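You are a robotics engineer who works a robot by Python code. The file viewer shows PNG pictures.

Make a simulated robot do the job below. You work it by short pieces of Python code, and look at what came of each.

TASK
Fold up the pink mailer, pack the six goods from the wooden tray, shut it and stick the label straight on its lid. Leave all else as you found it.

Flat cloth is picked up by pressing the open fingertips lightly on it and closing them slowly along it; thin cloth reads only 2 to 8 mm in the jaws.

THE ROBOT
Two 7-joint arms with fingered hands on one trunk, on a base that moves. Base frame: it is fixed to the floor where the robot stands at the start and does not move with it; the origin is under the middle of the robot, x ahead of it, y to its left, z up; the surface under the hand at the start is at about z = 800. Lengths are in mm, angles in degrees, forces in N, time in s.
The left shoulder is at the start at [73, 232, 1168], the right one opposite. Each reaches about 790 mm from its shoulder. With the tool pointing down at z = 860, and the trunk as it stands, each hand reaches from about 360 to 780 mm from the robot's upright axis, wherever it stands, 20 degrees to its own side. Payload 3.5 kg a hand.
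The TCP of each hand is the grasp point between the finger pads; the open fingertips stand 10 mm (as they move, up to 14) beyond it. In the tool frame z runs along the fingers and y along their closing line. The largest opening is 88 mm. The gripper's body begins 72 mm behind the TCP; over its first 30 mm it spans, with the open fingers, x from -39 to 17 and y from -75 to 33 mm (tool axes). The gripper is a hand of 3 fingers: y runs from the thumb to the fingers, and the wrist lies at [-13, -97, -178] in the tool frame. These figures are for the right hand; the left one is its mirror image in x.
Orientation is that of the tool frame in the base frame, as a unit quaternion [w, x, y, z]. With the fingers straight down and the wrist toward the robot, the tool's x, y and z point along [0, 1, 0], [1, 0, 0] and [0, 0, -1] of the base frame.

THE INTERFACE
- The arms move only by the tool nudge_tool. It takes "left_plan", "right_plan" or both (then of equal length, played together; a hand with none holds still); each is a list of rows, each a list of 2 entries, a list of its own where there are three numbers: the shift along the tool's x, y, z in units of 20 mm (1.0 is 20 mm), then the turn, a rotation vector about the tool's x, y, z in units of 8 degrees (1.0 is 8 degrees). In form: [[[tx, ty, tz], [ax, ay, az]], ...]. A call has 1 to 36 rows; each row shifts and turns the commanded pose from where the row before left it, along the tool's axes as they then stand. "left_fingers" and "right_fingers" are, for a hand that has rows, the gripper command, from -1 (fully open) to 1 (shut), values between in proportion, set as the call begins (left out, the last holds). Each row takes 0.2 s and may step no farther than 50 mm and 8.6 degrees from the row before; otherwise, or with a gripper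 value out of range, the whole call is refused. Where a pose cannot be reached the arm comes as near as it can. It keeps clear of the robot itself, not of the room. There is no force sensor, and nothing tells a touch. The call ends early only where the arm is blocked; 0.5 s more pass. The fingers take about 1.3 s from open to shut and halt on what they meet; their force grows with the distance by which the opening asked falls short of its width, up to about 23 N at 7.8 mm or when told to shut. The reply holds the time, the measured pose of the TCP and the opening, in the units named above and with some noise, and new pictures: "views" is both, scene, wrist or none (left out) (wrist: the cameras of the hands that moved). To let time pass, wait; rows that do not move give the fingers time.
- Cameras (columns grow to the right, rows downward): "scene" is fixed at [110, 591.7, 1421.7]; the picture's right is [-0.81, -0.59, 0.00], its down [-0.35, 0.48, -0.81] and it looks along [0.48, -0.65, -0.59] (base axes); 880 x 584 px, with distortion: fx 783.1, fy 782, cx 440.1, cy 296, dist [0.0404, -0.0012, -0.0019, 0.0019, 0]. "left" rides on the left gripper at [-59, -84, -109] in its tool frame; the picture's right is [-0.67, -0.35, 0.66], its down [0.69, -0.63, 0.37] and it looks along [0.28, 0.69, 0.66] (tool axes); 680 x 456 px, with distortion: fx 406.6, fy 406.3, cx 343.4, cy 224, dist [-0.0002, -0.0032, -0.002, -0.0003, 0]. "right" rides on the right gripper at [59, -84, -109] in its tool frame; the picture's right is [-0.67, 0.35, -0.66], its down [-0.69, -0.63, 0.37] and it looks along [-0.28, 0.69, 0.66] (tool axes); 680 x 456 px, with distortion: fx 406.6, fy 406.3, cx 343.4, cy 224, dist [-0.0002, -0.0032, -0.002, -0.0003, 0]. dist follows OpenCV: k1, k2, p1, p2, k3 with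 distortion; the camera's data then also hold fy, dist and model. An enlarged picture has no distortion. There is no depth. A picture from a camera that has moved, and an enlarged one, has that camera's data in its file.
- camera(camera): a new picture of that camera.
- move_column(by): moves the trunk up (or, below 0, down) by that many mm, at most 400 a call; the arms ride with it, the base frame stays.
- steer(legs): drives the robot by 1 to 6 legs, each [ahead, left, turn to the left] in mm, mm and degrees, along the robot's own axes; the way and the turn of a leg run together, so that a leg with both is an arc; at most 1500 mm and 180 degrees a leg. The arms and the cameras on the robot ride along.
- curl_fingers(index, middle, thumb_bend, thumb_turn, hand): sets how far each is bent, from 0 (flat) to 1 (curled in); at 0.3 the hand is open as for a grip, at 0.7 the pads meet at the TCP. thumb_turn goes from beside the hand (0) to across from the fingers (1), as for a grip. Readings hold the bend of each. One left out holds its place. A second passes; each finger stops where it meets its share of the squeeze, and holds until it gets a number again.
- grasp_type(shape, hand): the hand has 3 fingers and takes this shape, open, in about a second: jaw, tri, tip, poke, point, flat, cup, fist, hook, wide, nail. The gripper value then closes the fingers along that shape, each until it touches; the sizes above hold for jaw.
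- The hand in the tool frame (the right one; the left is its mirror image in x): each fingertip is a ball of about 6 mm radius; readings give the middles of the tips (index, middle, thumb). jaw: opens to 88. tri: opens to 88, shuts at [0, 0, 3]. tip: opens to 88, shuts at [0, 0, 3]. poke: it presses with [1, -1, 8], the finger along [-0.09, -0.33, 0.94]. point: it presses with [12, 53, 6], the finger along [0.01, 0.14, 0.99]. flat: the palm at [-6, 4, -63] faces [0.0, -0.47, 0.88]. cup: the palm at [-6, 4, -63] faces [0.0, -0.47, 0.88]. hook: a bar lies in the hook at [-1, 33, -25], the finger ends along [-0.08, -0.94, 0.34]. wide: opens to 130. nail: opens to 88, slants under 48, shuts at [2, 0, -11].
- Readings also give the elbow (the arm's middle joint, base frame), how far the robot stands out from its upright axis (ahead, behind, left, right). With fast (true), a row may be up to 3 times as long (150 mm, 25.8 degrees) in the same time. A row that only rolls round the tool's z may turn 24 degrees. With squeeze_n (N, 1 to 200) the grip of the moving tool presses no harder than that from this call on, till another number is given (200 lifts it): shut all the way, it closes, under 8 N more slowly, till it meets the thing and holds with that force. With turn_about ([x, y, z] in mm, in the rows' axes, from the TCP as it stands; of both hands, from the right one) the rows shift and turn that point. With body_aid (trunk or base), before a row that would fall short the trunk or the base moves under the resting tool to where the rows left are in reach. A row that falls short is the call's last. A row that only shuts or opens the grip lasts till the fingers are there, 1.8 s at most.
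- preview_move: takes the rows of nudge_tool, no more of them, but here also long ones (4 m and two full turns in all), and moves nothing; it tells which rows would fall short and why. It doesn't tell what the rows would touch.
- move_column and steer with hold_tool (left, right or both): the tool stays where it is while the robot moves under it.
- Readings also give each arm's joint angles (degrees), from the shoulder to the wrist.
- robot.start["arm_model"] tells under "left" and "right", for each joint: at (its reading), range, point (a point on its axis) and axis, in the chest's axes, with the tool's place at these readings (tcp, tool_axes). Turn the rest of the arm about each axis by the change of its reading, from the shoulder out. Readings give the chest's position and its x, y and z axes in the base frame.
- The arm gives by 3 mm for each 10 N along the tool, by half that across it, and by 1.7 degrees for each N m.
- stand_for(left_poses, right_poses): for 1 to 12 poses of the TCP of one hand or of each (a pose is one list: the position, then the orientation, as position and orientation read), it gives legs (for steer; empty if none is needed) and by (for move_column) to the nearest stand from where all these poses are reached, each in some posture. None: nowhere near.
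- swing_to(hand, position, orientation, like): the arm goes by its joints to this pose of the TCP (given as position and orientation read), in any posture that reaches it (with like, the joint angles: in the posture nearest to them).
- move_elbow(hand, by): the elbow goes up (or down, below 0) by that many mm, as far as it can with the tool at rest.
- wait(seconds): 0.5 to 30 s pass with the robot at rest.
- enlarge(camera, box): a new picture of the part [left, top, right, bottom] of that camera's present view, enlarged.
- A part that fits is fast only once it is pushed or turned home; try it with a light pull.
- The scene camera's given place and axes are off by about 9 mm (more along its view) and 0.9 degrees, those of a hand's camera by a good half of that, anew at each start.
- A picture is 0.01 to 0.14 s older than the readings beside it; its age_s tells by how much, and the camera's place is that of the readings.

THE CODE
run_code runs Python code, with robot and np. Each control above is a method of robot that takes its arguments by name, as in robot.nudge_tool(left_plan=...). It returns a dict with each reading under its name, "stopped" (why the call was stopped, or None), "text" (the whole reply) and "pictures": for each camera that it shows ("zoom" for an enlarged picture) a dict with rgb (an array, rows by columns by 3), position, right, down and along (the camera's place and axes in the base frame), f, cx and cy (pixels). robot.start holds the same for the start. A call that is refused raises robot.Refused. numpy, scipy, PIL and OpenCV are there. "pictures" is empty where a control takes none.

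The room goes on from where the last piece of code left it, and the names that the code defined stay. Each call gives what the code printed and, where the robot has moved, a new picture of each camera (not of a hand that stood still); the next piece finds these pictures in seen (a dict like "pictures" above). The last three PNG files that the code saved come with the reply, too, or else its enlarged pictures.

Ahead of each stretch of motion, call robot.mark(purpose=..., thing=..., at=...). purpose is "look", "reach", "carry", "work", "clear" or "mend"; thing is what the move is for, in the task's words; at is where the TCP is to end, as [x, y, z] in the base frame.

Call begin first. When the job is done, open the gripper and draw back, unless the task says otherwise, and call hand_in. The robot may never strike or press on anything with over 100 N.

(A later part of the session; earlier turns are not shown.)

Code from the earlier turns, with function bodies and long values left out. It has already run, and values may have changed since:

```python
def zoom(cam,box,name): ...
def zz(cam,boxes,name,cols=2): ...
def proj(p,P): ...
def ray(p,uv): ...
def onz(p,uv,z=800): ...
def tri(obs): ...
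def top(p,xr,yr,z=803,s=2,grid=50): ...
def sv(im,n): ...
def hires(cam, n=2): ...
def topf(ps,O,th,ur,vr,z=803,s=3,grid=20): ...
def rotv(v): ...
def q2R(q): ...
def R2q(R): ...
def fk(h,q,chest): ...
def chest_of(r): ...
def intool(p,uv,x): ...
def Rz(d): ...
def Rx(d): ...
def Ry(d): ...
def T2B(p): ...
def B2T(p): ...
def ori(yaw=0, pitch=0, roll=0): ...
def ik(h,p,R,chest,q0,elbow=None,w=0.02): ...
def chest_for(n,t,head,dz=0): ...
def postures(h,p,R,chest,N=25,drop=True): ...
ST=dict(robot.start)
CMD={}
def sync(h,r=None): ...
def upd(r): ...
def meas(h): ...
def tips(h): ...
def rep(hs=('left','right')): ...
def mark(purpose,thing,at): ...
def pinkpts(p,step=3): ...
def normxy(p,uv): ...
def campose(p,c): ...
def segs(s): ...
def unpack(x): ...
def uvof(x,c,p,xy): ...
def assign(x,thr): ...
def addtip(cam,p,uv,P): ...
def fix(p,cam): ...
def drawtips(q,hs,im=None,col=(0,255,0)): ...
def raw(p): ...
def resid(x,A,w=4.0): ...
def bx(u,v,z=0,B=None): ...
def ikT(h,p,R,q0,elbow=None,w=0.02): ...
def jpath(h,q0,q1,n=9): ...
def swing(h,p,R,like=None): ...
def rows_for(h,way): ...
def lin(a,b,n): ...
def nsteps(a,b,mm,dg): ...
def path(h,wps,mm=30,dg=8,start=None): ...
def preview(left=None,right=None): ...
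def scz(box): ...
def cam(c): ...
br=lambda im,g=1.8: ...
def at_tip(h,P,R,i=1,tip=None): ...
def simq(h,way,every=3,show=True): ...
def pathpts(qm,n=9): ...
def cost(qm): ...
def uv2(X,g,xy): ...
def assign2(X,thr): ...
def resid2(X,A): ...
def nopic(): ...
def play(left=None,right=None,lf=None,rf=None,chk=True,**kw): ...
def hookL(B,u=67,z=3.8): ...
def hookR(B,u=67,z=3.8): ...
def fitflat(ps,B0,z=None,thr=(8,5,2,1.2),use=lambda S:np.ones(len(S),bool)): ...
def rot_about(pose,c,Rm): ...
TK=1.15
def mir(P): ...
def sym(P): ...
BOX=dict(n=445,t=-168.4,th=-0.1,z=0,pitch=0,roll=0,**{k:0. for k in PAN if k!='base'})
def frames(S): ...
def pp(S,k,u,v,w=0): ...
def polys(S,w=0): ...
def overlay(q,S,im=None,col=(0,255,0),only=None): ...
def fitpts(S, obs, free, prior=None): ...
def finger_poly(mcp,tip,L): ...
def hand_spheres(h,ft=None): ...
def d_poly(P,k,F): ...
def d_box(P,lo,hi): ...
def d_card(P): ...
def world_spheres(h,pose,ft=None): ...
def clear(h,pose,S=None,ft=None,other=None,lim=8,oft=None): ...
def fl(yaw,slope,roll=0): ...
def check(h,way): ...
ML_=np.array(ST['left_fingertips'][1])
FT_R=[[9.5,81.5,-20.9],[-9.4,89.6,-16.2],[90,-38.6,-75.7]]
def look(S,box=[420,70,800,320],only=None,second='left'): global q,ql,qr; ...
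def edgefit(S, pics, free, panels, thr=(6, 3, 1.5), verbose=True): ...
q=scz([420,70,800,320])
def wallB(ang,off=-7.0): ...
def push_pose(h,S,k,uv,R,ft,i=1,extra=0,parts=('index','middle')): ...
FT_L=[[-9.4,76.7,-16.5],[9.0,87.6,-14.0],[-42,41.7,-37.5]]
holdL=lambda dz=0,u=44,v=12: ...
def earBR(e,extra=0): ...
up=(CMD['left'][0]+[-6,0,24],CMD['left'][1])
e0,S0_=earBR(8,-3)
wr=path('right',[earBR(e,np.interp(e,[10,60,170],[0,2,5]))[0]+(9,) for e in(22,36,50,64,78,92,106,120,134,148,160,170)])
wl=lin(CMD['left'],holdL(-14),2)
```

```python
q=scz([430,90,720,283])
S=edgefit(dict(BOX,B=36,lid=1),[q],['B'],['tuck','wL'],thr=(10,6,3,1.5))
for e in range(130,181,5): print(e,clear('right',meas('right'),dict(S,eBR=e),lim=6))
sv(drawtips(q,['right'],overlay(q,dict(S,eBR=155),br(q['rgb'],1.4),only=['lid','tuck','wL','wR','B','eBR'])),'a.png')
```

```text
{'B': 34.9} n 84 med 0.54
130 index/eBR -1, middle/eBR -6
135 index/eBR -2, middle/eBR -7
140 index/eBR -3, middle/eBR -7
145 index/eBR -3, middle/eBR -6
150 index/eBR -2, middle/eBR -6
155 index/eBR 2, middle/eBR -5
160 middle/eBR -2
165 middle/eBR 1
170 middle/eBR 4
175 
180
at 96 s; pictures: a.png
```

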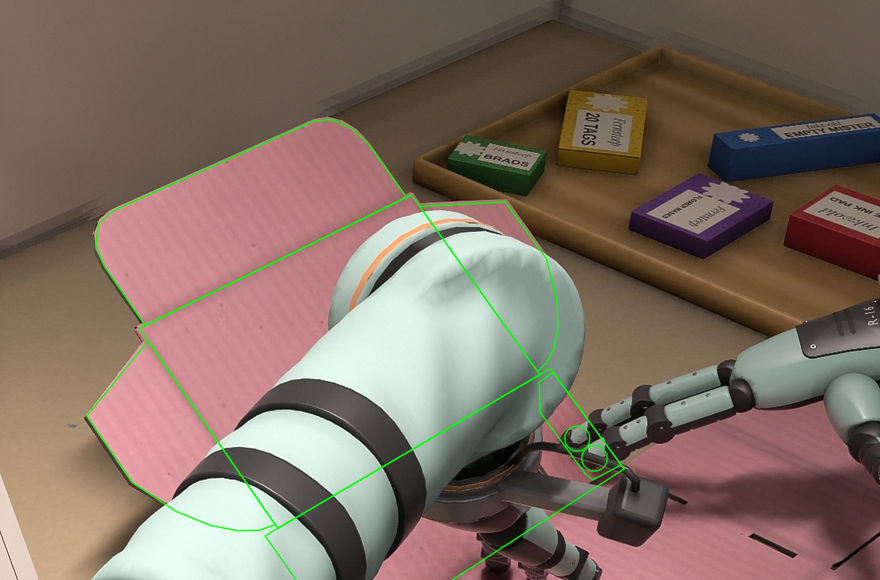

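```python
play(right=path('right',[(CMD['right'][0]+[5,1,-7],CMD['right'][1],5)])); rep(['right'])
q=scz([430,90,720,283]); S=edgefit(dict(BOX,B=32,lid=1),[q],['B'],['tuck','wL'],thr=(10,6,3,1.5))
print([ (e,clear('right',meas('right'),dict(S,eBR=e),lim=6)) for e in(165,170,175,180)])
def wallF(a,extra=0):
    S=dict(BOX,F=a,eBR=75); R=fl(np.interp(a,[0,90,150],[60,52,55]),np.interp(a,[0,60,110,155],[6,14,28,36]))
    return push_pose('right',S,'F',(-57-np.interp(a,[0,40],[42,47]),-38),R,FT_R,i=1,extra=extra),S
for a in(0,20,45,70,90,110,130,145,160):
    ps,S=wallF(a); o=ikT('right',*ps,ST['right_joint angles'])
    print(a,(ps[0]+np.array(FT_R)[:2]@ps[1].T).round(0).tolist(),clear('right',ps,S,ft=FT_R,other=meas('left'),lim=6),'| L',clear('left',meas('left'),S,lim=5),'ik %.1f'%o[1],o[0].round(0),o[2][3].round(0))
nopic()
```

```text
right 2 rows; ik err 0.0, limit margin 33, elbow t min -471, forearm clear 120, end q [40, 41, -14, 110, 83, -87, 16] elbow [ 129. -469.  846.]
right T [ 450.  -270.6  794. ] err [-0.4 -0.6  0.8] rot [ 0.  -0.  -0.2] gap 138.6 bend [0.0, 0.0, 0.0, 0.03] 
   tips [[502.8, -212.9, 824.5], [527.9, -219.8, 833.0], [355.8, -232.0, 864.4]] q [39, 42, -14, 111, 83, -87, 17] elb [ 128. -470.  849.]
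{'B': 30.7} n 84 med 0.59
[(165, 'index/eBR 2, middle/eBR -1'), (170, 'middle/eBR 3'), (175, ''), (180, '')]
0 [[330.0, -194.0, 785.0], [351.0, -196.0, 786.0]] middle/F 0 | L middle/table -1, index/base 4, middle/base -3 ik 0.0 [  4.  20.   6. 116. 110. -84. -42.] [ -51. -381.  763.]
20 [[327.0, -194.0, 807.0], [348.0, -196.0, 807.0]] middle/F 0 | L middle/table -1, index/base 4, middle/base -3 ik 0.0 [  3.  24.   6. 123. 106. -81. -34.] [ -56. -400.  771.]
45 [[334.0, -193.0, 829.0], [354.0, -196.0, 829.0]] middle/F -0 | L middle/table -1, index/base 4, middle/base -3 ik 0.0 [  5.  29.   4. 128. 102. -79. -24.] [ -47. -425.  782.]
70 [[349.0, -192.0, 844.0], [370.0, -195.0, 843.0]] middle/F 0 | L middle/table -1, index/base 4, middle/base -3 ik 0.0 [  9.  35.   2. 131.  96. -78. -11.] [ -21. -454.  797.]
90 [[365.0, -191.0, 850.0], [386.0, -195.0, 848.0]] middle/F 0 | L middle/table -1, index/base 4, middle/base -3 ik 0.0 [ 15.  41.  -1. 132.  93. -81.   0.] [  10. -478.  816.]
110 [[382.0, -190.0, 850.0], [402.0, -195.0, 848.0]] middle/F 0 | L middle/table -1, index/base 4, middle/base -3 ik 0.0 [ 23.  46.  -5. 130.  95. -85.   7.] [  47. -495.  837.]
130 [[397.0, -190.0, 845.0], [417.0, -194.0, 842.0]] middle/F 0 | L middle/table -1, index/base 4, middle/base -3, thumb/F 3 ik 0.0 [ 29.  47.  -9. 126.  97. -88.   9.] [  72. -499.  849.]
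145 [[407.0, -190.0, 837.0], [427.0, -194.0, 834.0]] middle/F -0 | L middle/table -1, index/base 4, middle/base -3, thumb/F -6 ik 0.0 [ 32.  48. -11. 123.  97. -90.  10.] [  87. -499.  855.]
160 [[414.0, -190.0, 828.0], [434.0, -194.0, 824.0]] middle/F 0 | L middle/table -1, index/base 4, middle/base -3 ik 0.0 [ 34.  48. -13. 121.  97. -91.  10.] [  96. -497.  857.]
at 98 s; pictures: scene, right, a.png
```

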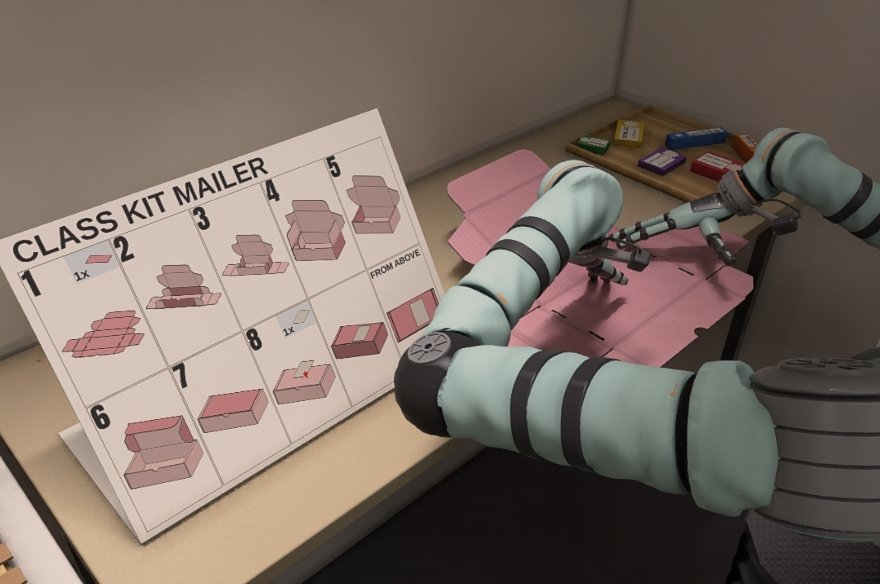

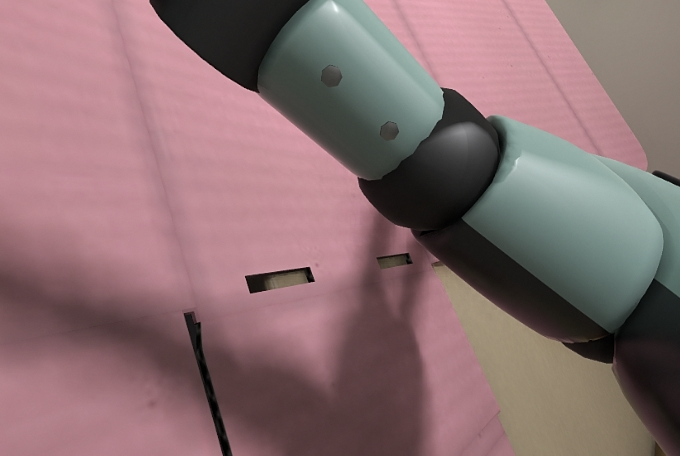

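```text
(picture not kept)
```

```python
MRf=np.array(FT_R[1])
def tipR(P,R): return (np.array(P,float)-R@MRf,R)
f0,_=wallF(0,-5)
W=[tipR((492,-232,868),fl(42,32))+(20,),tipR((410,-240,878),fl(48,26))+(35,),tipR((322,-232,852),fl(54,16))+(35,),tipR((308,-228,812),fl(58,9))+(25,),tipR((316,-222,783),fl(60,6))+(20,),f0+(16,)]
wr=path('right',W)
print([clear('right',w,dict(BOX,eBR=72),ft=FT_R,other=meas('left'),lim=5) for w in wr])
mark('reach','pink mailer',f0[0])
play(right=wr)
r=upd(robot.curl_fingers(thumb_bend=0.0,hand='left')); rep(); print(ST['left_fingertips'])
look(dict(BOX,eBR=72),box=[460,90,840,400])
```

```text
['', '', '', '', '', '', '', '', '', '', '', '', '', '', '', '']
right 16 rows; ik err 0.0, limit margin 8, elbow t min -509, forearm clear 136, end q [3, 21, 5, 115, 110, -82, -44] elbow [ -53. -387.  766.]
left T [449.4 -67.9 809.4] err [ 0.7 -2.   6.3] rot [-2.3 -1.1 -0.1] gap 108.3 bend [0.0, 0.0, 0.33, 0.02] 
   tips [[473.6, -148.9, 812.8], [494.1, -147.1, 806.1], [371.7, -110.3, 868.1]] q [76, 41, -54, 103, 94, -92, 40] elb [353. 262. 959.]
right T [ 306.6 -248.6  716.4] err [-4.  -2.2  0.3] rot [ 0.  -0.  -0.3] gap 138.7 bend [0.0, 0.01, 0.0, 0.03] 
   tips [[324.8, -196.6, 779.7], [345.9, -198.9, 781.4], [191.0, -268.1, 756.3]] q [3, 23, 4, 116, 111, -80, -44] elb [ -56. -395.  770.]
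[[-10.6, 81.2, -21.5], [8.8, 89.1, -16.3], [-88.1, -5.6, -59.0]]
at 102 s; pictures: scene, right, left, a.png
```

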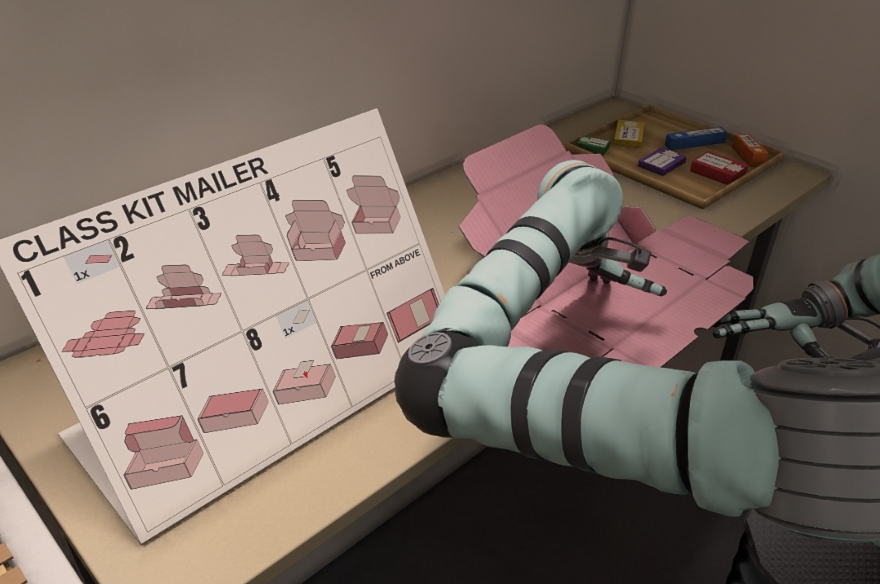

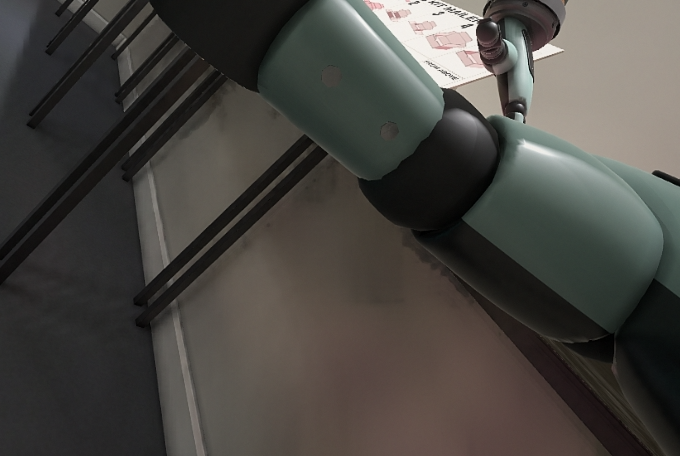

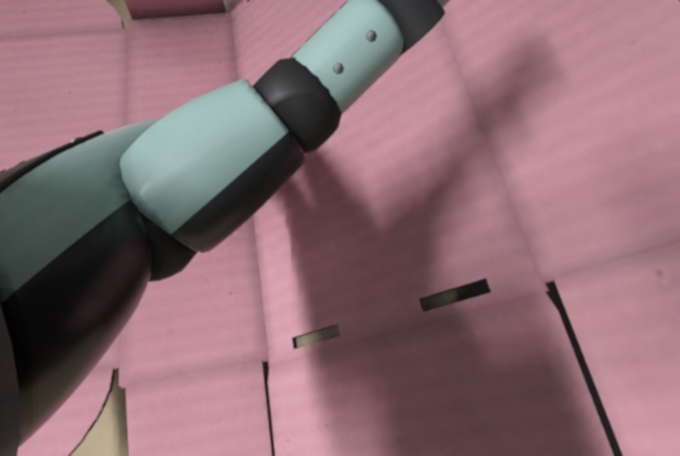

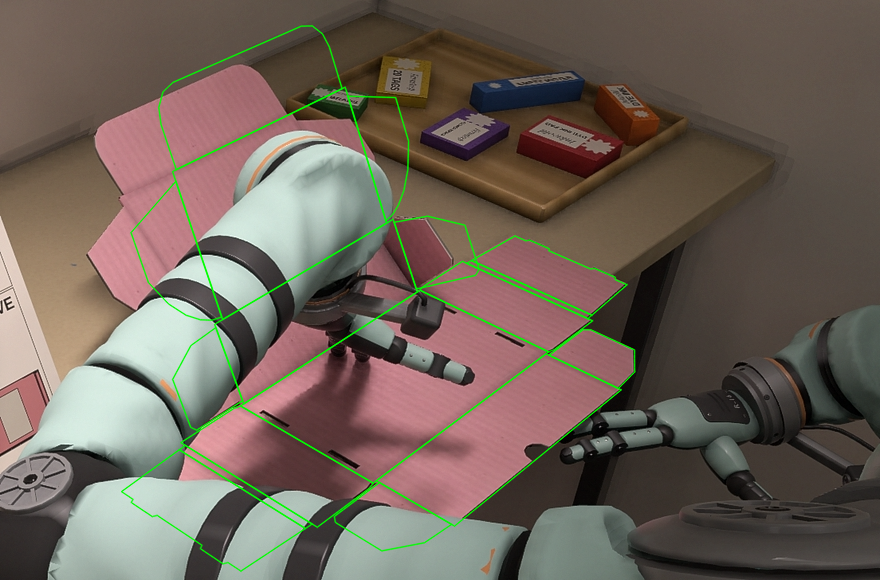

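```python
S=edgefit(dict(BOX,B=39,lid=1),[q],['B'],['tuck','wL'],thr=(10,6,3,1.5))
S=fitpts(dict(S,eBR=72),[(q,(425,220),'eBR',99.5,-157.6,TK),(q,(452,261),'eBR',63.5,-157.6,TK)],['eBR'])
BOX.update(B=S['B'],eBR=S['eBR'],lid=1)
for a in(50,70,90,110,140,160): print(a,clear('left',meas('left'),dict(BOX,F=a),lim=8))
sv(overlay(q,S,br(q['rgb'],1.4),only=['lid','tuck','wL','wR','B','eBR'])[150:350,330:560].repeat(3,0).repeat(3,1),'a.png')
```

```text
{'B': 37.9} n 84 med 0.70
{'eBR': 96.2} res [0.8 1.7]
50 index/table 7, middle/table 0, index/base 5, middle/base -2, middle/B 6
70 index/table 7, middle/table 0, index/base 5, middle/base -2, thumb/F 3, middle/B 6
90 index/table 7, middle/table 0, index/base 5, middle/base -2, thumb/F 4, middle/B 6
110 index/table 7, middle/table 0, index/base 5, middle/base -2, middle/B 6
140 index/table 7, middle/table 0, index/base 5, middle/base -2, middle/B 6
160 index/table 7, middle/table 0, index/base 5, middle/base -2, middle/B 6
at 102 s; pictures: a.png
```

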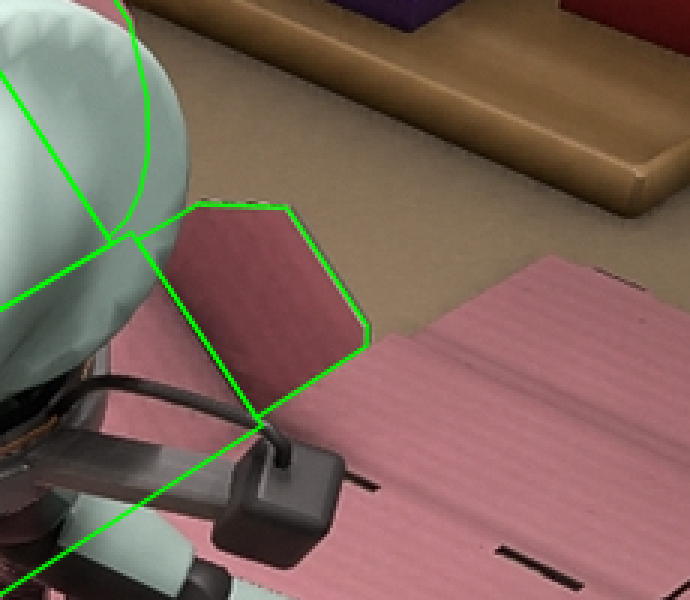

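```python
wr=path('right',[wallF(a,np.interp(a,[0,30,110],[0,3,7]))[0]+(9,) for a in(8,18,28,38,48,58,68,78,88,97,105,112)])
mark('work','pink mailer',wr[-1][0])
play(right=wr); rep(); t0=ST['time']
q=scz([560,170,800,330]); S=edgefit(dict(BOX,F=110),[q],['F'],['F','eFR'],thr=(10,6,3,1.5)); S=edgefit(S,[q],['n','t','th','F','eFR'],['F','eFR','iR','oR'])
sv(drawtips(q,['right'],overlay(q,S,br(q['rgb'],1.4))),'a.png')
```

```text
right 18 rows; ik err 0.0, limit margin 13, elbow t min -480, forearm clear 176, end q [25, 42, -4, 128, 95, -90, 7] elbow [  55. -480.  825.]
left T [452.1 -67.9 814.1] err [ 3.5 -2.  11. ] rot [-3.4 -0.7  0.6] gap 141.6 bend [0.0, 0.0, 0.0, 0.03] 
   tips [[482.5, -149.8, 820.4], [500.3, -144.8, 811.7], [362.9, -84.8, 898.7]] q [75, 42, -53, 102, 95, -91, 40] elb [356. 266. 958.]
right T [ 349.6 -255.9  808.2] err [-2.7  0.  -0.9] rot [ 0.2 -0.7 -0.3] gap 138.6 bend [0.0, 0.01, 0.0, 0.03] 
   tips [[386.8, -190.4, 846.1], [406.9, -198.2, 840.7], [244.4, -244.9, 872.4]] q [24, 42, -4, 129, 94, -89, 7] elb [  48. -483.  823.]
{'F': 112.0} n 5 med 0.21
{'n': 445.8, 't': -154.8, 'th': 4.3, 'F': 117.8, 'eFR': -23.1} n 26 med 0.22
at 107 s; pictures: scene, right, left, a.png
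```

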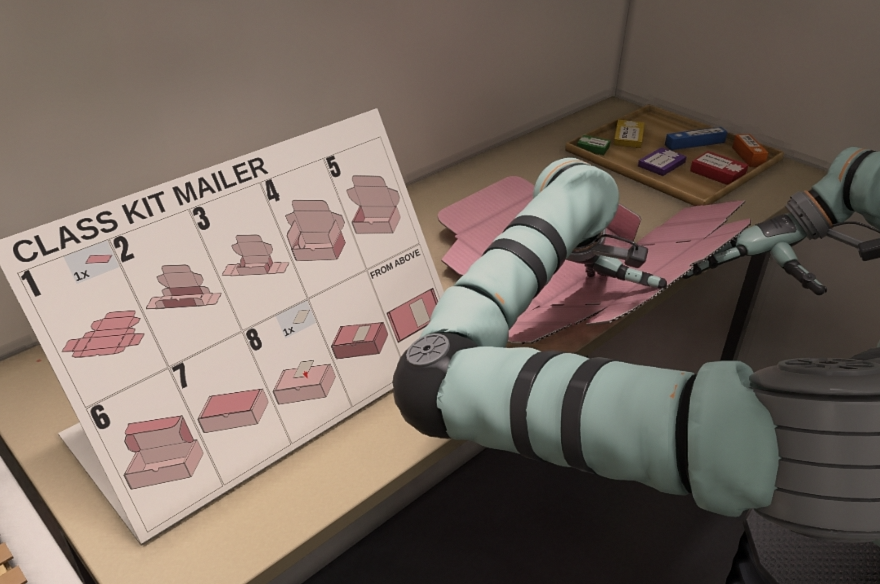

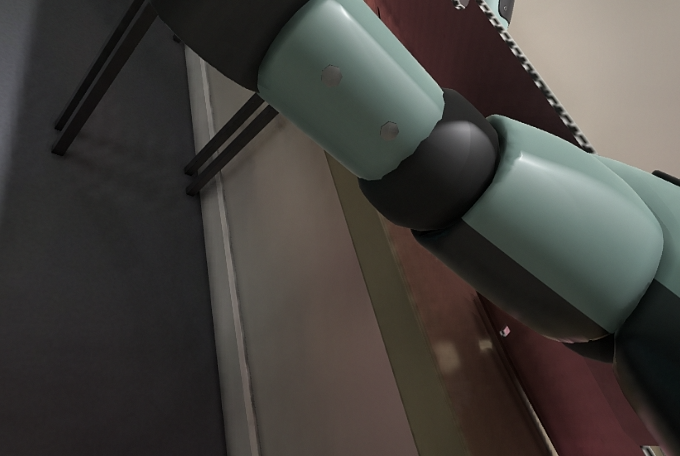

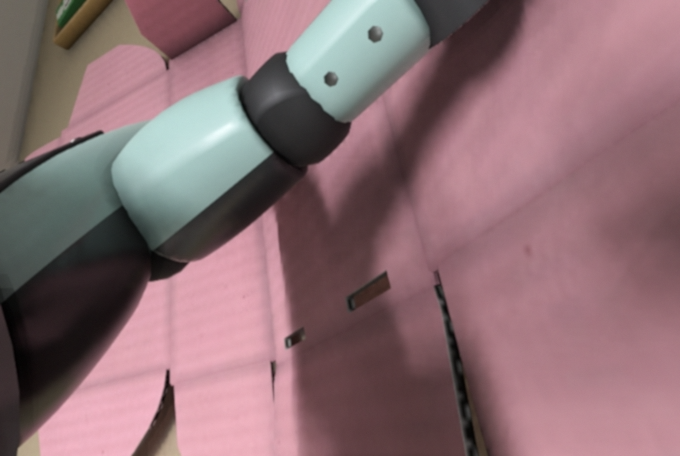

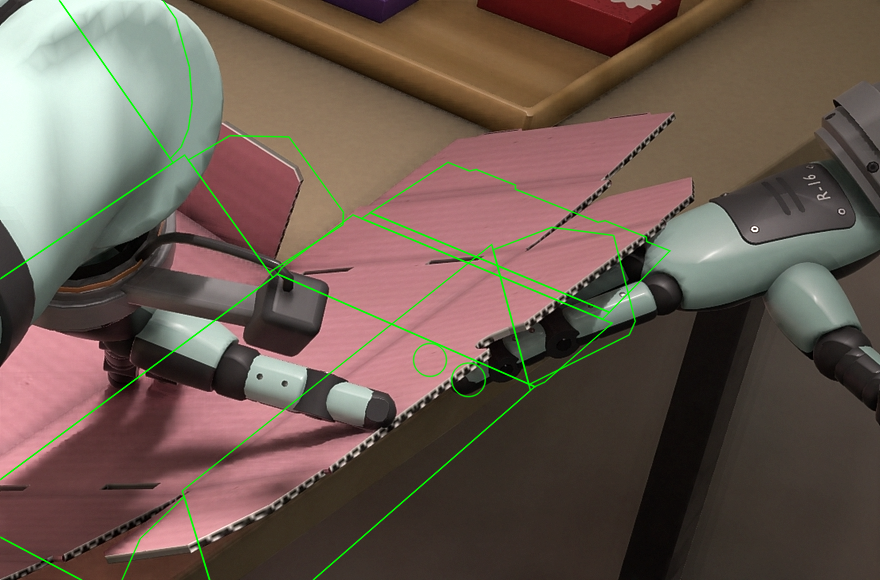

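```python
mark('mend','pink mailer',f0[0])
wr=path('right',[wallF(a,0)[0]+(16,) for a in(90,68,48,28,10)]+[f0+(12,)])
play(right=wr); rep()
wl=path('left',[holdL(8)+(12,),holdL(10,u=20)+(15,),holdL(6,u=2)+(15,)])
play(left=wl); rep(['left'])
look(BOX,box=[440,90,820,400])
S=edgefit(BOX,[q],['n','t','th'],['F','eFR','iR','oR'],thr=(12,8,4,1.5))
S=edgefit(S,[q],['n','t','th','F'],['F','eFR','iR','oR'],thr=(4,2,1.5))
S=edgefit(dict(S,B=32),[q],['B'],['tuck','wL'],thr=(14,8,3,1.5))
sv(overlay(q,S,br(q['rgb'],1.3)),'a.png')
```

```text
right 12 rows; ik err 0.0, limit margin 12, elbow t min -476, forearm clear 184, end q [3, 23, 4, 115, 110, -80, -44] elbow [ -53. -395.  768.]
left T [449.1 -68.2 809.1] err [ 0.5 -2.2  6. ] rot [-2.3 -1.1 -0.1] gap 138.0 bend [0.0, 0.0, 0.0, 0.2] 
   tips [[473.8, -147.1, 810.7], [495.3, -147.3, 805.9], [358.4, -72.0, 878.1]] q [76, 41, -54, 103, 95, -92, 40] elb [356. 262. 958.]
right T [ 310.9 -246.7  715.9] err [ 0.3 -0.3 -0.2] rot [-0.2  0.1 -0.4] gap 138.6 bend [0.0, 0.0, 0.0, 0.03] 
   tips [[330.5, -194.0, 778.6], [351.4, -196.7, 779.9], [195.3, -265.8, 756.0]] q [3, 24, 3, 116, 110, -78, -44] elb [ -58. -397.  770.]
left 6 rows; ik err 0.0, limit margin 34, elbow t min 255, forearm clear 109, end q [78, 42, -57, 110, 98, -96, 51] elbow [360. 263. 973.]
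left T [407.3 -66.1 822.1] err [ 0.7  0.6 -1. ] rot [-0.1  0.1 -0.1] gap 138.0 bend [0.0, 0.1, 0.0, 0.2] 
   tips [[432.1, -145.0, 820.2], [447.5, -131.5, 806.9], [318.0, -72.6, 892.7]] q [78, 43, -57, 112, 98, -96, 51] elb [358. 265. 975.]
{'n': 448.2, 't': -150.1, 'th': 1.7} n 133 med 0.18
{'n': 448.5, 't': -150.3, 'th': 1.6, 'F': -0.6} n 134 med 0.16
{'B': 38.5} n 89 med 0.16
at 112 s; pictures: scene, right, left, a.png
```

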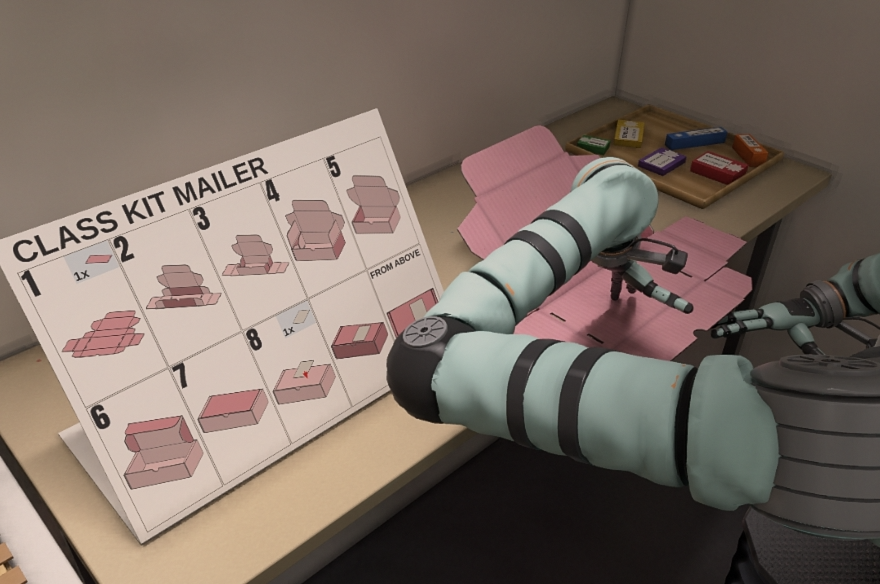

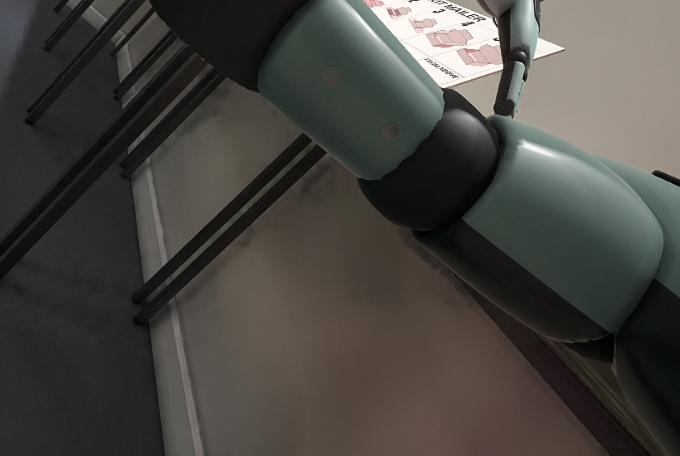

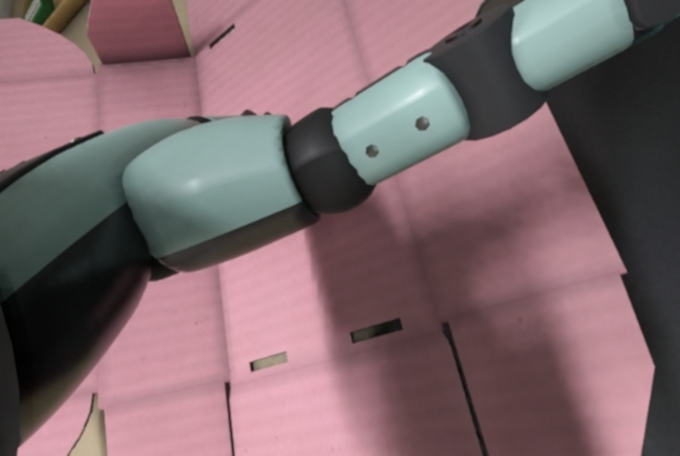

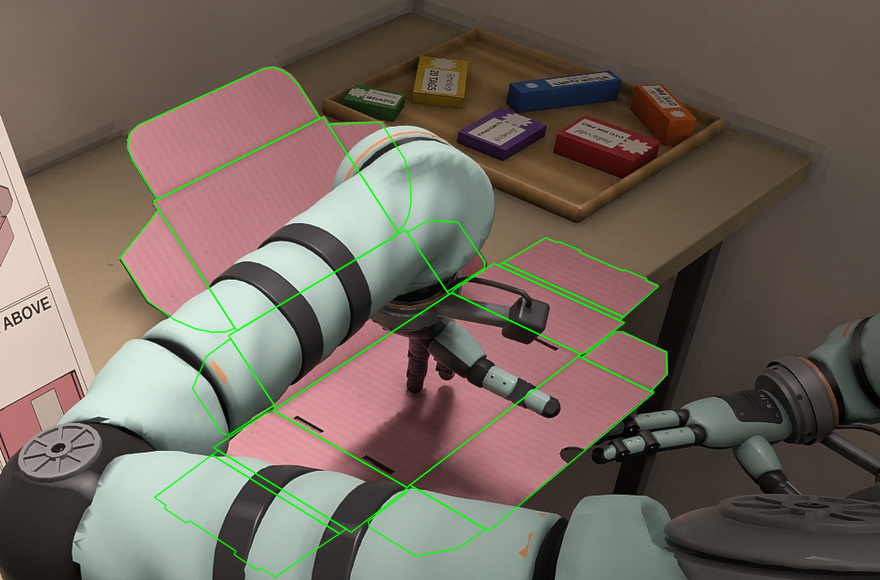

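```python
BOX.update(n=448.5,t=-150.3,th=1.6,B=38.5)
r=upd(robot.curl_fingers(index=0.0,middle=0.0,thumb_bend=0.0,thumb_turn=0.0,hand='left'))
mark('work','pink mailer',wallF(50)[0][0])
play(left=path('left',[holdL(-13,u=3,v=4)+(7,)])); rep(['left'])
print([clear('left',meas('left'),dict(BOX,F=a),lim=8) for a in(70,112)])
wr=path('right',[wallF(a,np.interp(a,[0,30,110],[0,3,7]))[0]+(9,) for a in(8,18,28,38,48,58)])
play(right=wr); rep()
q=scz([560,190,800,350]); sv(drawtips(q,['right'],overlay(q,dict(BOX,F=55),br(q['rgb'],1.4))),'a.png')
```

```text
left 3 rows; ik err 0.0, limit margin 33, elbow t min 261, forearm clear 104, end q [77, 41, -58, 110, 94, -94, 50] elbow [359. 261. 962.]
left T [406.8 -68.2 806.3] err [-0.5  1.   2.2] rot [-0.8 -0.1 -0.1] gap 139.4 bend [0.0, 0.0, 0.0, 0.05] 
   tips [[432.6, -150.2, 807.8], [454.0, -155.5, 807.4], [317.0, -87.4, 890.2]] q [76, 42, -57, 111, 94, -94, 50] elb [357. 267. 966.]
['index/table 2, middle/table 1, index/base -0, middle/base -1', 'index/table 2, middle/table 1, index/base -0, middle/base -1, index/F -4, palm/F -1']
right 11 rows; ik err 0.0, limit margin 14, elbow t min -434, forearm clear 187, end q [7, 31, 3, 130, 98, -79, -17] elbow [ -31. -434.  785.]
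left T [408.9 -72.7 811.6] err [ 1.6 -3.5  7.5] rot [-2.5 -1.   0.3] gap 138.3 bend [0.0, 0.0, 0.0, 0.05] 
   tips [[433.7, -151.0, 813.6], [455.5, -153.6, 810.8], [318.0, -89.8, 894.8]] q [76, 43, -56, 112, 93, -93, 50] elb [356. 268. 964.]
right T [ 314.9 -244.3  782.8] err [-1.2 -0.1 -1.1] rot [-0.2 -0.4  0.2] gap 138.6 bend [0.0, 0.05, 0.0, 0.03] 
   tips [[342.7, -186.8, 837.7], [359.8, -191.6, 830.2], [201.3, -249.2, 831.6]] q [7, 32, 3, 131, 98, -78, -17] elb [ -35. -440.  783.]
at 117 s; pictures: scene, right, left, a.png
```

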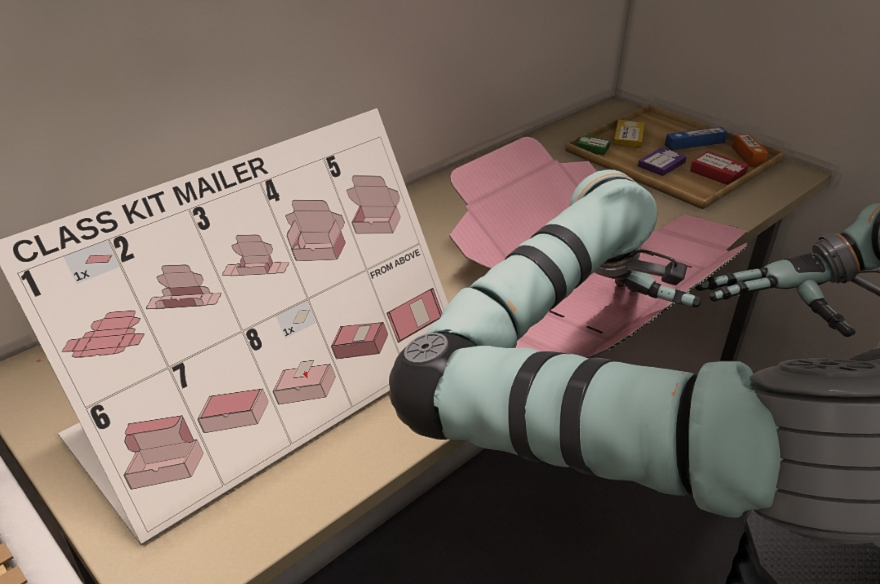

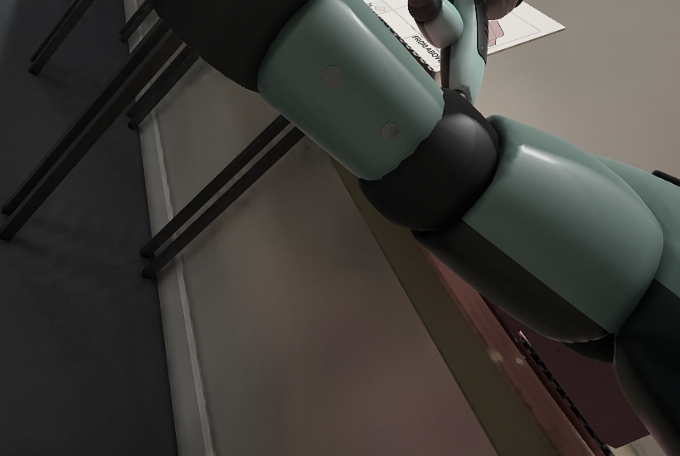

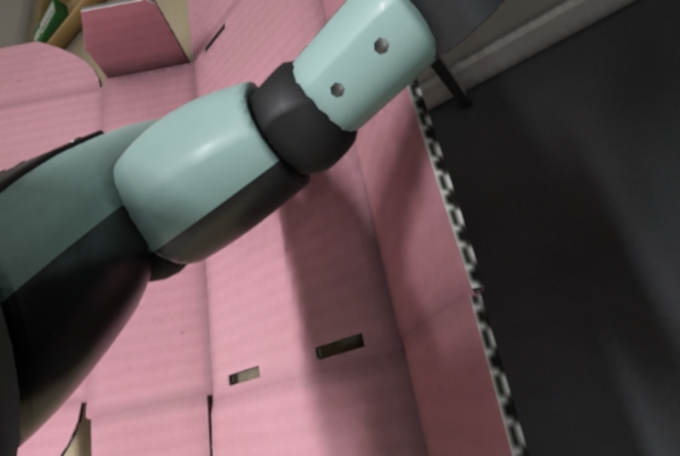

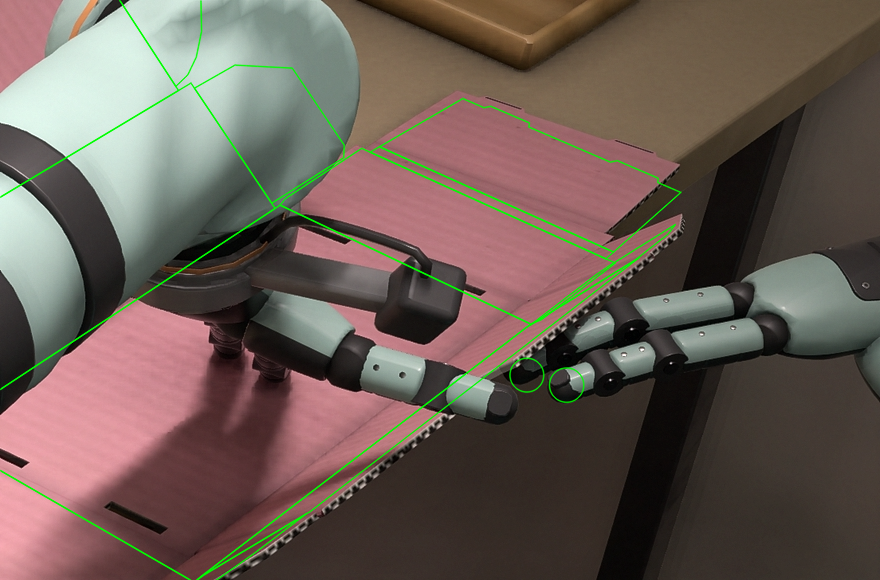

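```python
wl=lin(CMD['left'],holdL(-18,u=4,v=4),2)
wr=path('right',[wallF(a,np.interp(a,[0,30,110],[0,4,8]))[0]+(8,) for a in(66,75,84,93,101)])
play(left=wl,right=wr); rep(); t0=ST['time']
q=scz([560,190,800,350]); ql=cam('left'); sv(drawtips(q,['right'],overlay(q,dict(BOX,F=98),br(q['rgb'],1.4))),'a.png')
```

```text
left 2 rows; ik err 0.0, limit margin 35, elbow t min 261, forearm clear 102, end q [76, 41, -58, 109, 94, -94, 49] elbow [356. 261. 959.]
right 7 rows; ik err 0.0, limit margin 12, elbow t min -476, forearm clear 181, end q [22, 41, -3, 130, 94, -87, 6] elbow [  40. -476.  815.]
left T [408.6 -71.5 804. ] err [ 0.3 -2.2  4.9] rot [-2.2 -1.2  0.2] gap 139.1 bend [0.0, 0.0, 0.0, 0.05] 
   tips [[433.6, -153.1, 807.4], [457.0, -155.3, 805.6], [317.3, -88.9, 886.7]] q [75, 42, -57, 111, 92, -92, 49] elb [355. 267. 962.]
right T [ 342.4 -246.   806.2] err [-2.2  3.  -1.2] rot [ 0.1 -0.3  0.3] gap 138.6 bend [0.0, 0.0, 0.0, 0.03] 
   tips [[378.6, -182.1, 847.4], [398.3, -182.9, 852.5], [235.6, -237.5, 868.3]] q [21, 40, -3, 131, 93, -87, 6] elb [  38. -476.  809.]
at 120 s; pictures: scene, right, left, a.png
```

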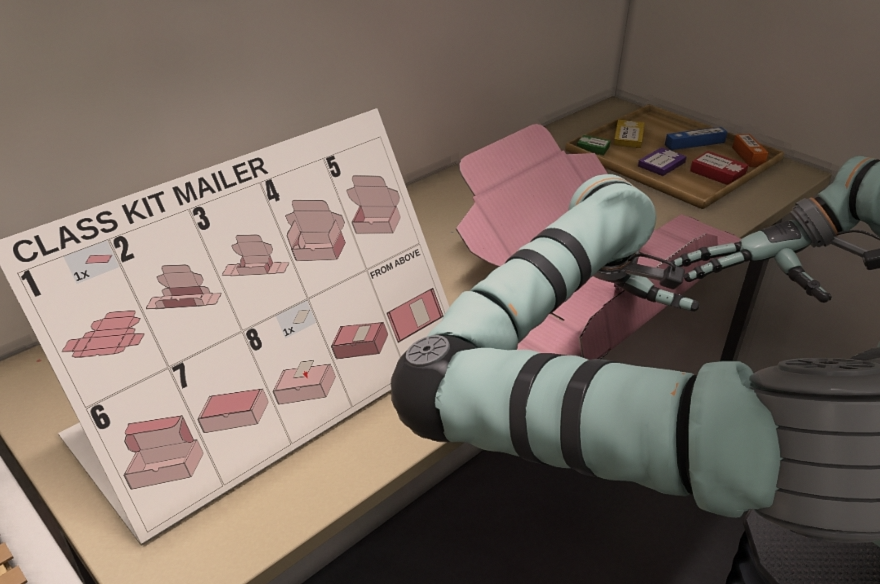

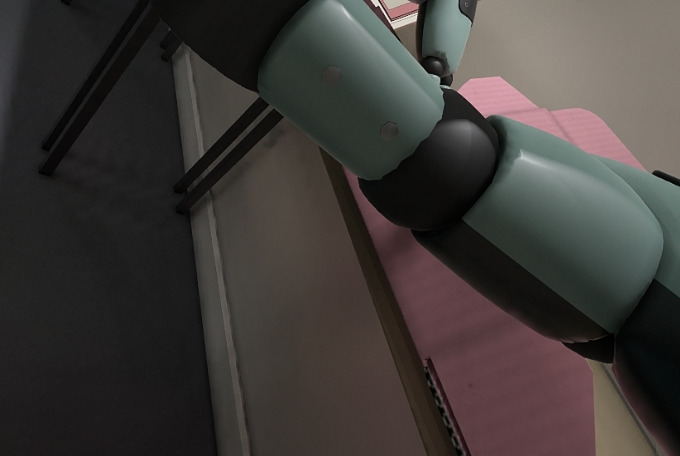

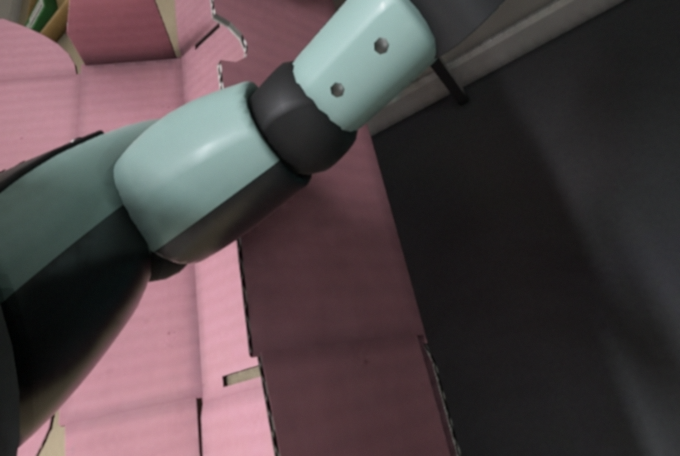

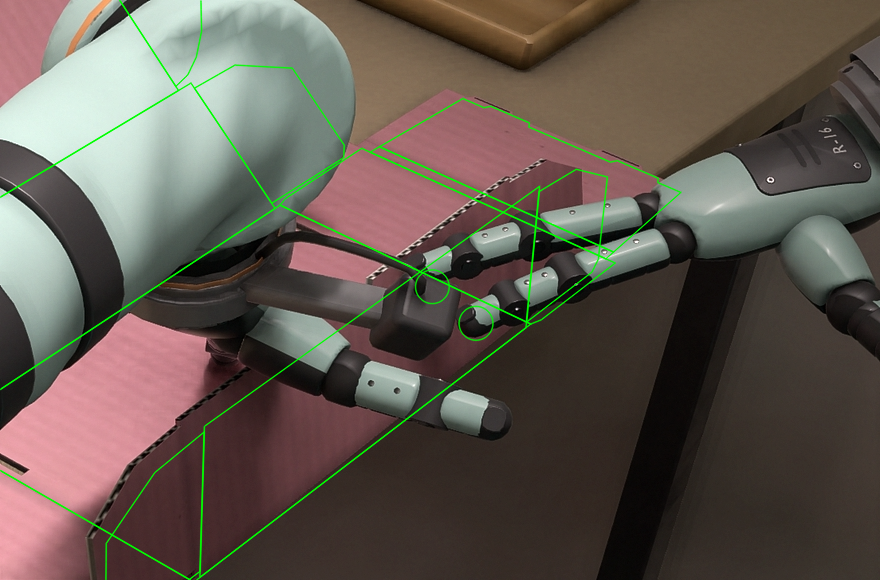

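```python
obs=[(q,(447,89),'iR',50.8,-235.4,TK),(q,(546,161),'eFR',-113.5,-132,-TK),(q,(581,168),'eFR',-99.5,-157.6,-TK),(q,(93,536),'eFL',-99.5,157.6,-TK),(q,(132,465),'eFL',-113.5,132,-TK),(q,(180,424),'F',-117.7,105,-TK),(ql,(251,355),'F',-117.7,105,-TK),(ql,(224,381),'base',41.6,101.9,TK),(ql,(202,397),'B',59.5,105,TK)]
S=fitpts(dict(BOX,F=100),obs,['n','t','th','F'])
S=edgefit(S,[q],['n','t','th','F'],['F','eFR','eFL','iR'],thr=(3,1.5))
r=upd(robot.wait(seconds=10)); rep()
q=scz([560,190,800,350]); S=edgefit(S,[q],['n','t','th','F'],['F','eFR','eFL','iR'],thr=(6,3,1.5))
sv(drawtips(q,['right'],overlay(q,S,br(q['rgb'],1.4))),'a.png')
```

```text
{'n': 450.0, 't': -149.9, 'th': 2.7, 'F': 108.8} res [1.4 1.1 0.2 0.7 0.5 2.  1.8 0.9 1.6]
{'n': 453.3, 't': -151.1, 'th': 2.5, 'F': 106.5} n 91 med 0.17
left T [408.7 -71.7 804.2] err [ 0.4 -2.4  5.1] rot [-2.2 -1.2  0.1] gap 138.6 bend [0.0, 0.0, 0.0, 0.05] 
   tips [[433.5, -152.2, 807.2], [455.4, -154.5, 804.5], [317.4, -88.9, 886.9]] q [75, 42, -57, 111, 92, -92, 49] elb [355. 267. 962.]
right T [ 341.5 -246.3  808.8] err [-3.1  2.7  1.4] rot [ 0.3 -0.8  0.6] gap 138.6 bend [0.0, 0.0, 0.0, 0.03] 
   tips [[377.0, -182.3, 850.6], [403.6, -188.4, 857.5], [234.2, -238.6, 870.1]] q [21, 40, -3, 131, 93, -87, 5] elb [  38. -476.  809.]
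{'n': 453.3, 't': -151.0, 'th': 2.5, 'F': 107.7} n 90 med 0.20
at 130 s; pictures: scene, a.png
```

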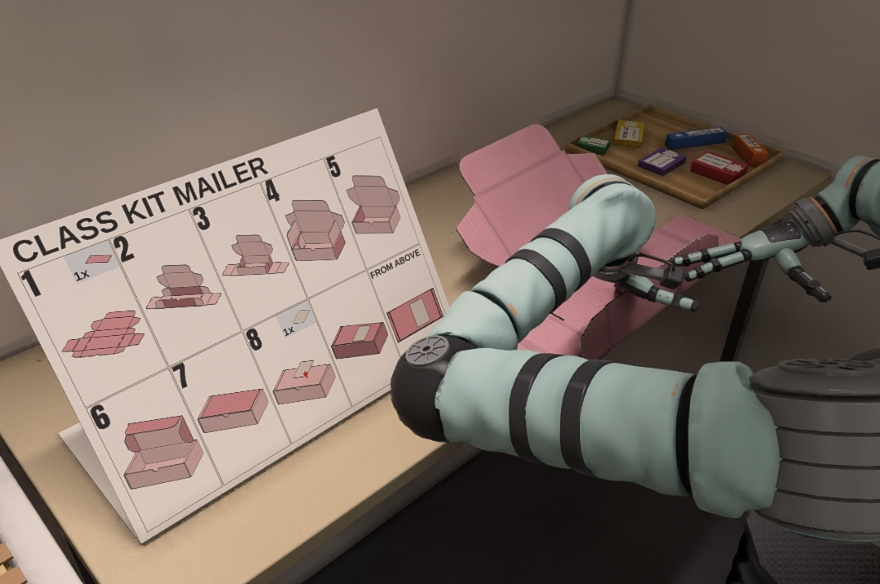

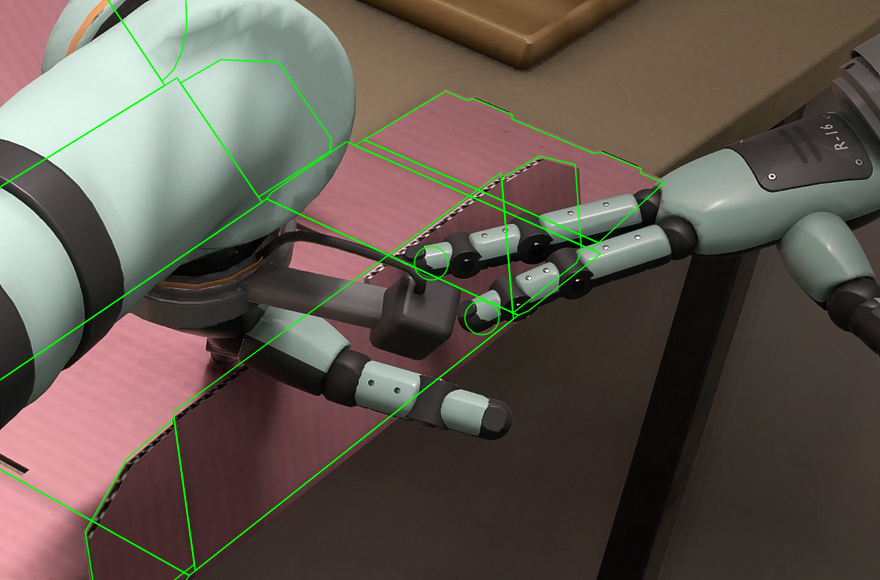

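```python
BOX.update(n=452.5,t=-151,th=2.5)
wr=path('right',[wallF(a,-4)[0]+(15,) for a in(92,70,50,32)])
play(right=wr); rep()
q=scz([560,190,800,350]); ql=cam('left')
for f0_ in(50,65,80): S=edgefit(dict(BOX,F=f0_),[q,ql],['F'],['F','eFR','eFL'],thr=(10,6,3,1.5))
sv(drawtips(q,['right'],overlay(q,dict(BOX,F=50),br(q['rgb'],1.4))),'a.png')
```

```text
right 7 rows; ik err 0.0, limit margin 12, elbow t min -467, forearm clear 193, end q [4, 27, 4, 125, 104, -78, -30] elbow [ -52. -414.  779.]
left T [408.2 -70.1 805.4] err [-0.1 -0.9  6.3] rot [-1.9 -1.   0.2] gap 138.6 bend [0.0, 0.0, 0.0, 0.05] 
   tips [[433.2, -150.7, 807.9], [455.5, -154.1, 806.3], [317.2, -88.0, 888.3]] q [76, 42, -57, 111, 93, -93, 49] elb [353. 264. 960.]
right T [ 303.  -244.8  760.5] err [-3.8  1.2  4.9] rot [ 0.7 -2.2  0.9] gap 138.6 bend [0.0, 0.0, 0.0, 0.03] 
   tips [[324.1, -189.7, 820.7], [343.2, -191.2, 834.7], [187.0, -258.8, 801.3]] q [3, 28, 4, 126, 105, -77, -32] elb [ -58. -418.  779.]
{'F': 39.7} n 92 med 0.37
{'F': 68.3} n 19 med 0.69
{'F': 79.9} n 9 med 0.08
at 132 s; pictures: scene, right, a.png
```

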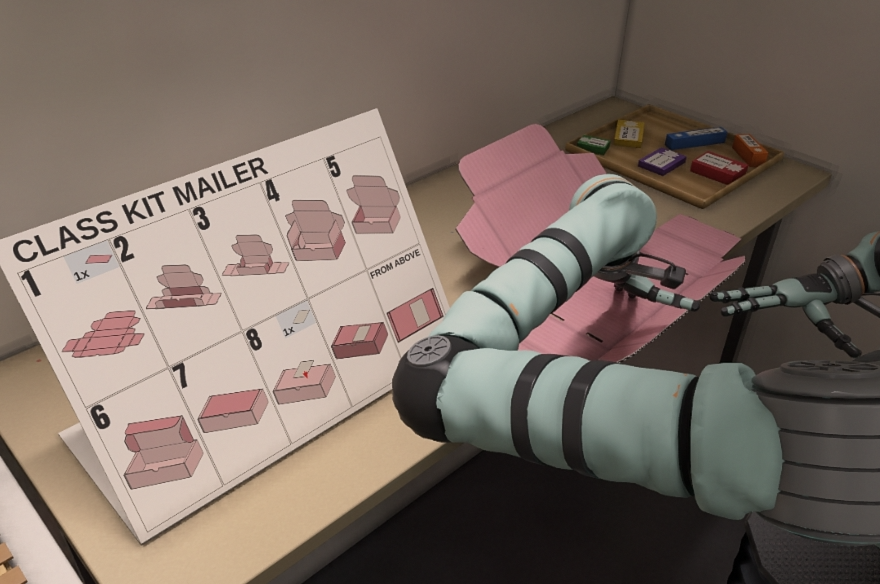

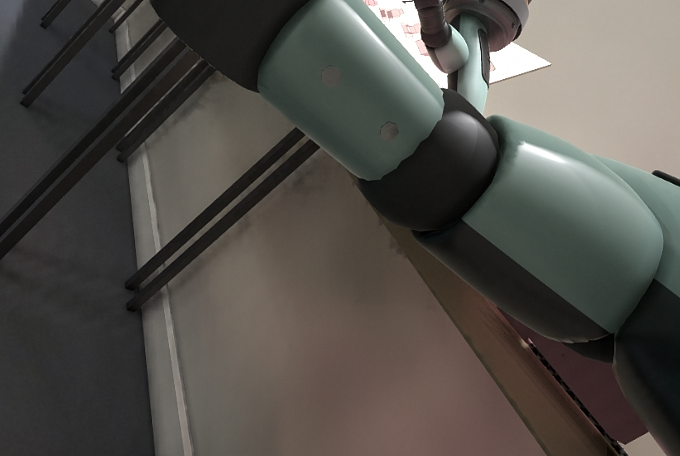

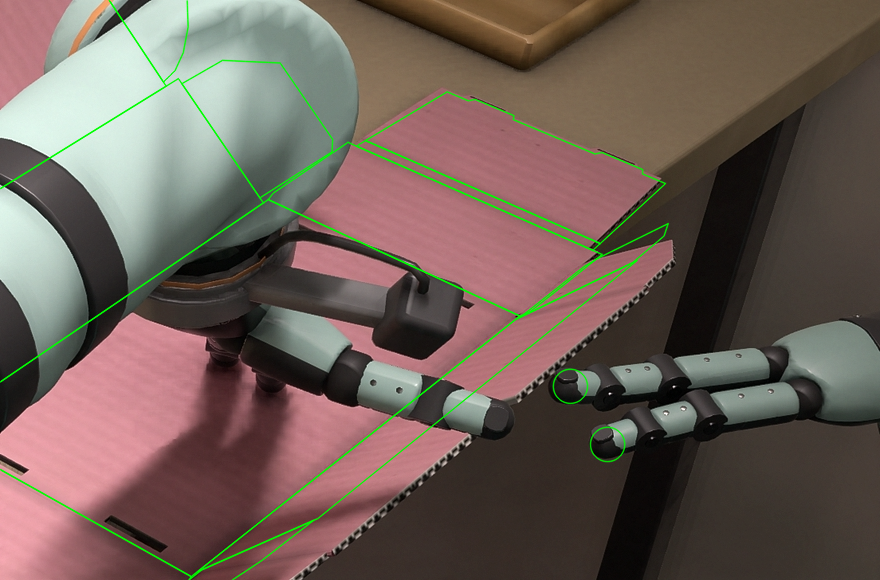

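```python
mark('mend','pink mailer',CMD['right'][0]+[-32,-8,14])
play(right=path('right',[(CMD['right'][0]+[-32,-8,14],CMD['right'][1],10)])); rep(['right'])
q=scz([560,190,800,350]); ql=cam('left')
for f0_ in(45,55,65,75): S=edgefit(dict(BOX,F=f0_),[q,ql],['F'],['F','eFR','eFL'],thr=(10,6,3,1.5))
sv(drawtips(q,['right'],overlay(q,dict(BOX,F=50),br(q['rgb'],1.4))),'a.png')
```

```text
right 4 rows; ik err 0.0, limit margin 13, elbow t min -427, forearm clear 204, end q [-2, 30, 7, 131, 107, -77, -29] elbow [ -83. -427.  789.]
right T [ 272.  -255.2  771.6] err [-2.9 -1.1  2. ] rot [-0.2 -0.3 -0.2] gap 138.6 bend [0.0, 0.0, 0.0, 0.03] 
   tips [[296.2, -199.7, 830.2], [316.7, -202.8, 830.4], [157.1, -266.2, 816.4]] q [-3, 31, 7, 132, 106, -77, -29] elb [ -88. -433.  792.]
{'F': 46.2} n 87 med 0.67
{'F': 46.2} n 87 med 0.68
{'F': 67.8} n 16 med 0.39
{'F': 73.7} n 12 med 0.18
at 133 s; pictures: scene, right, a.png
```

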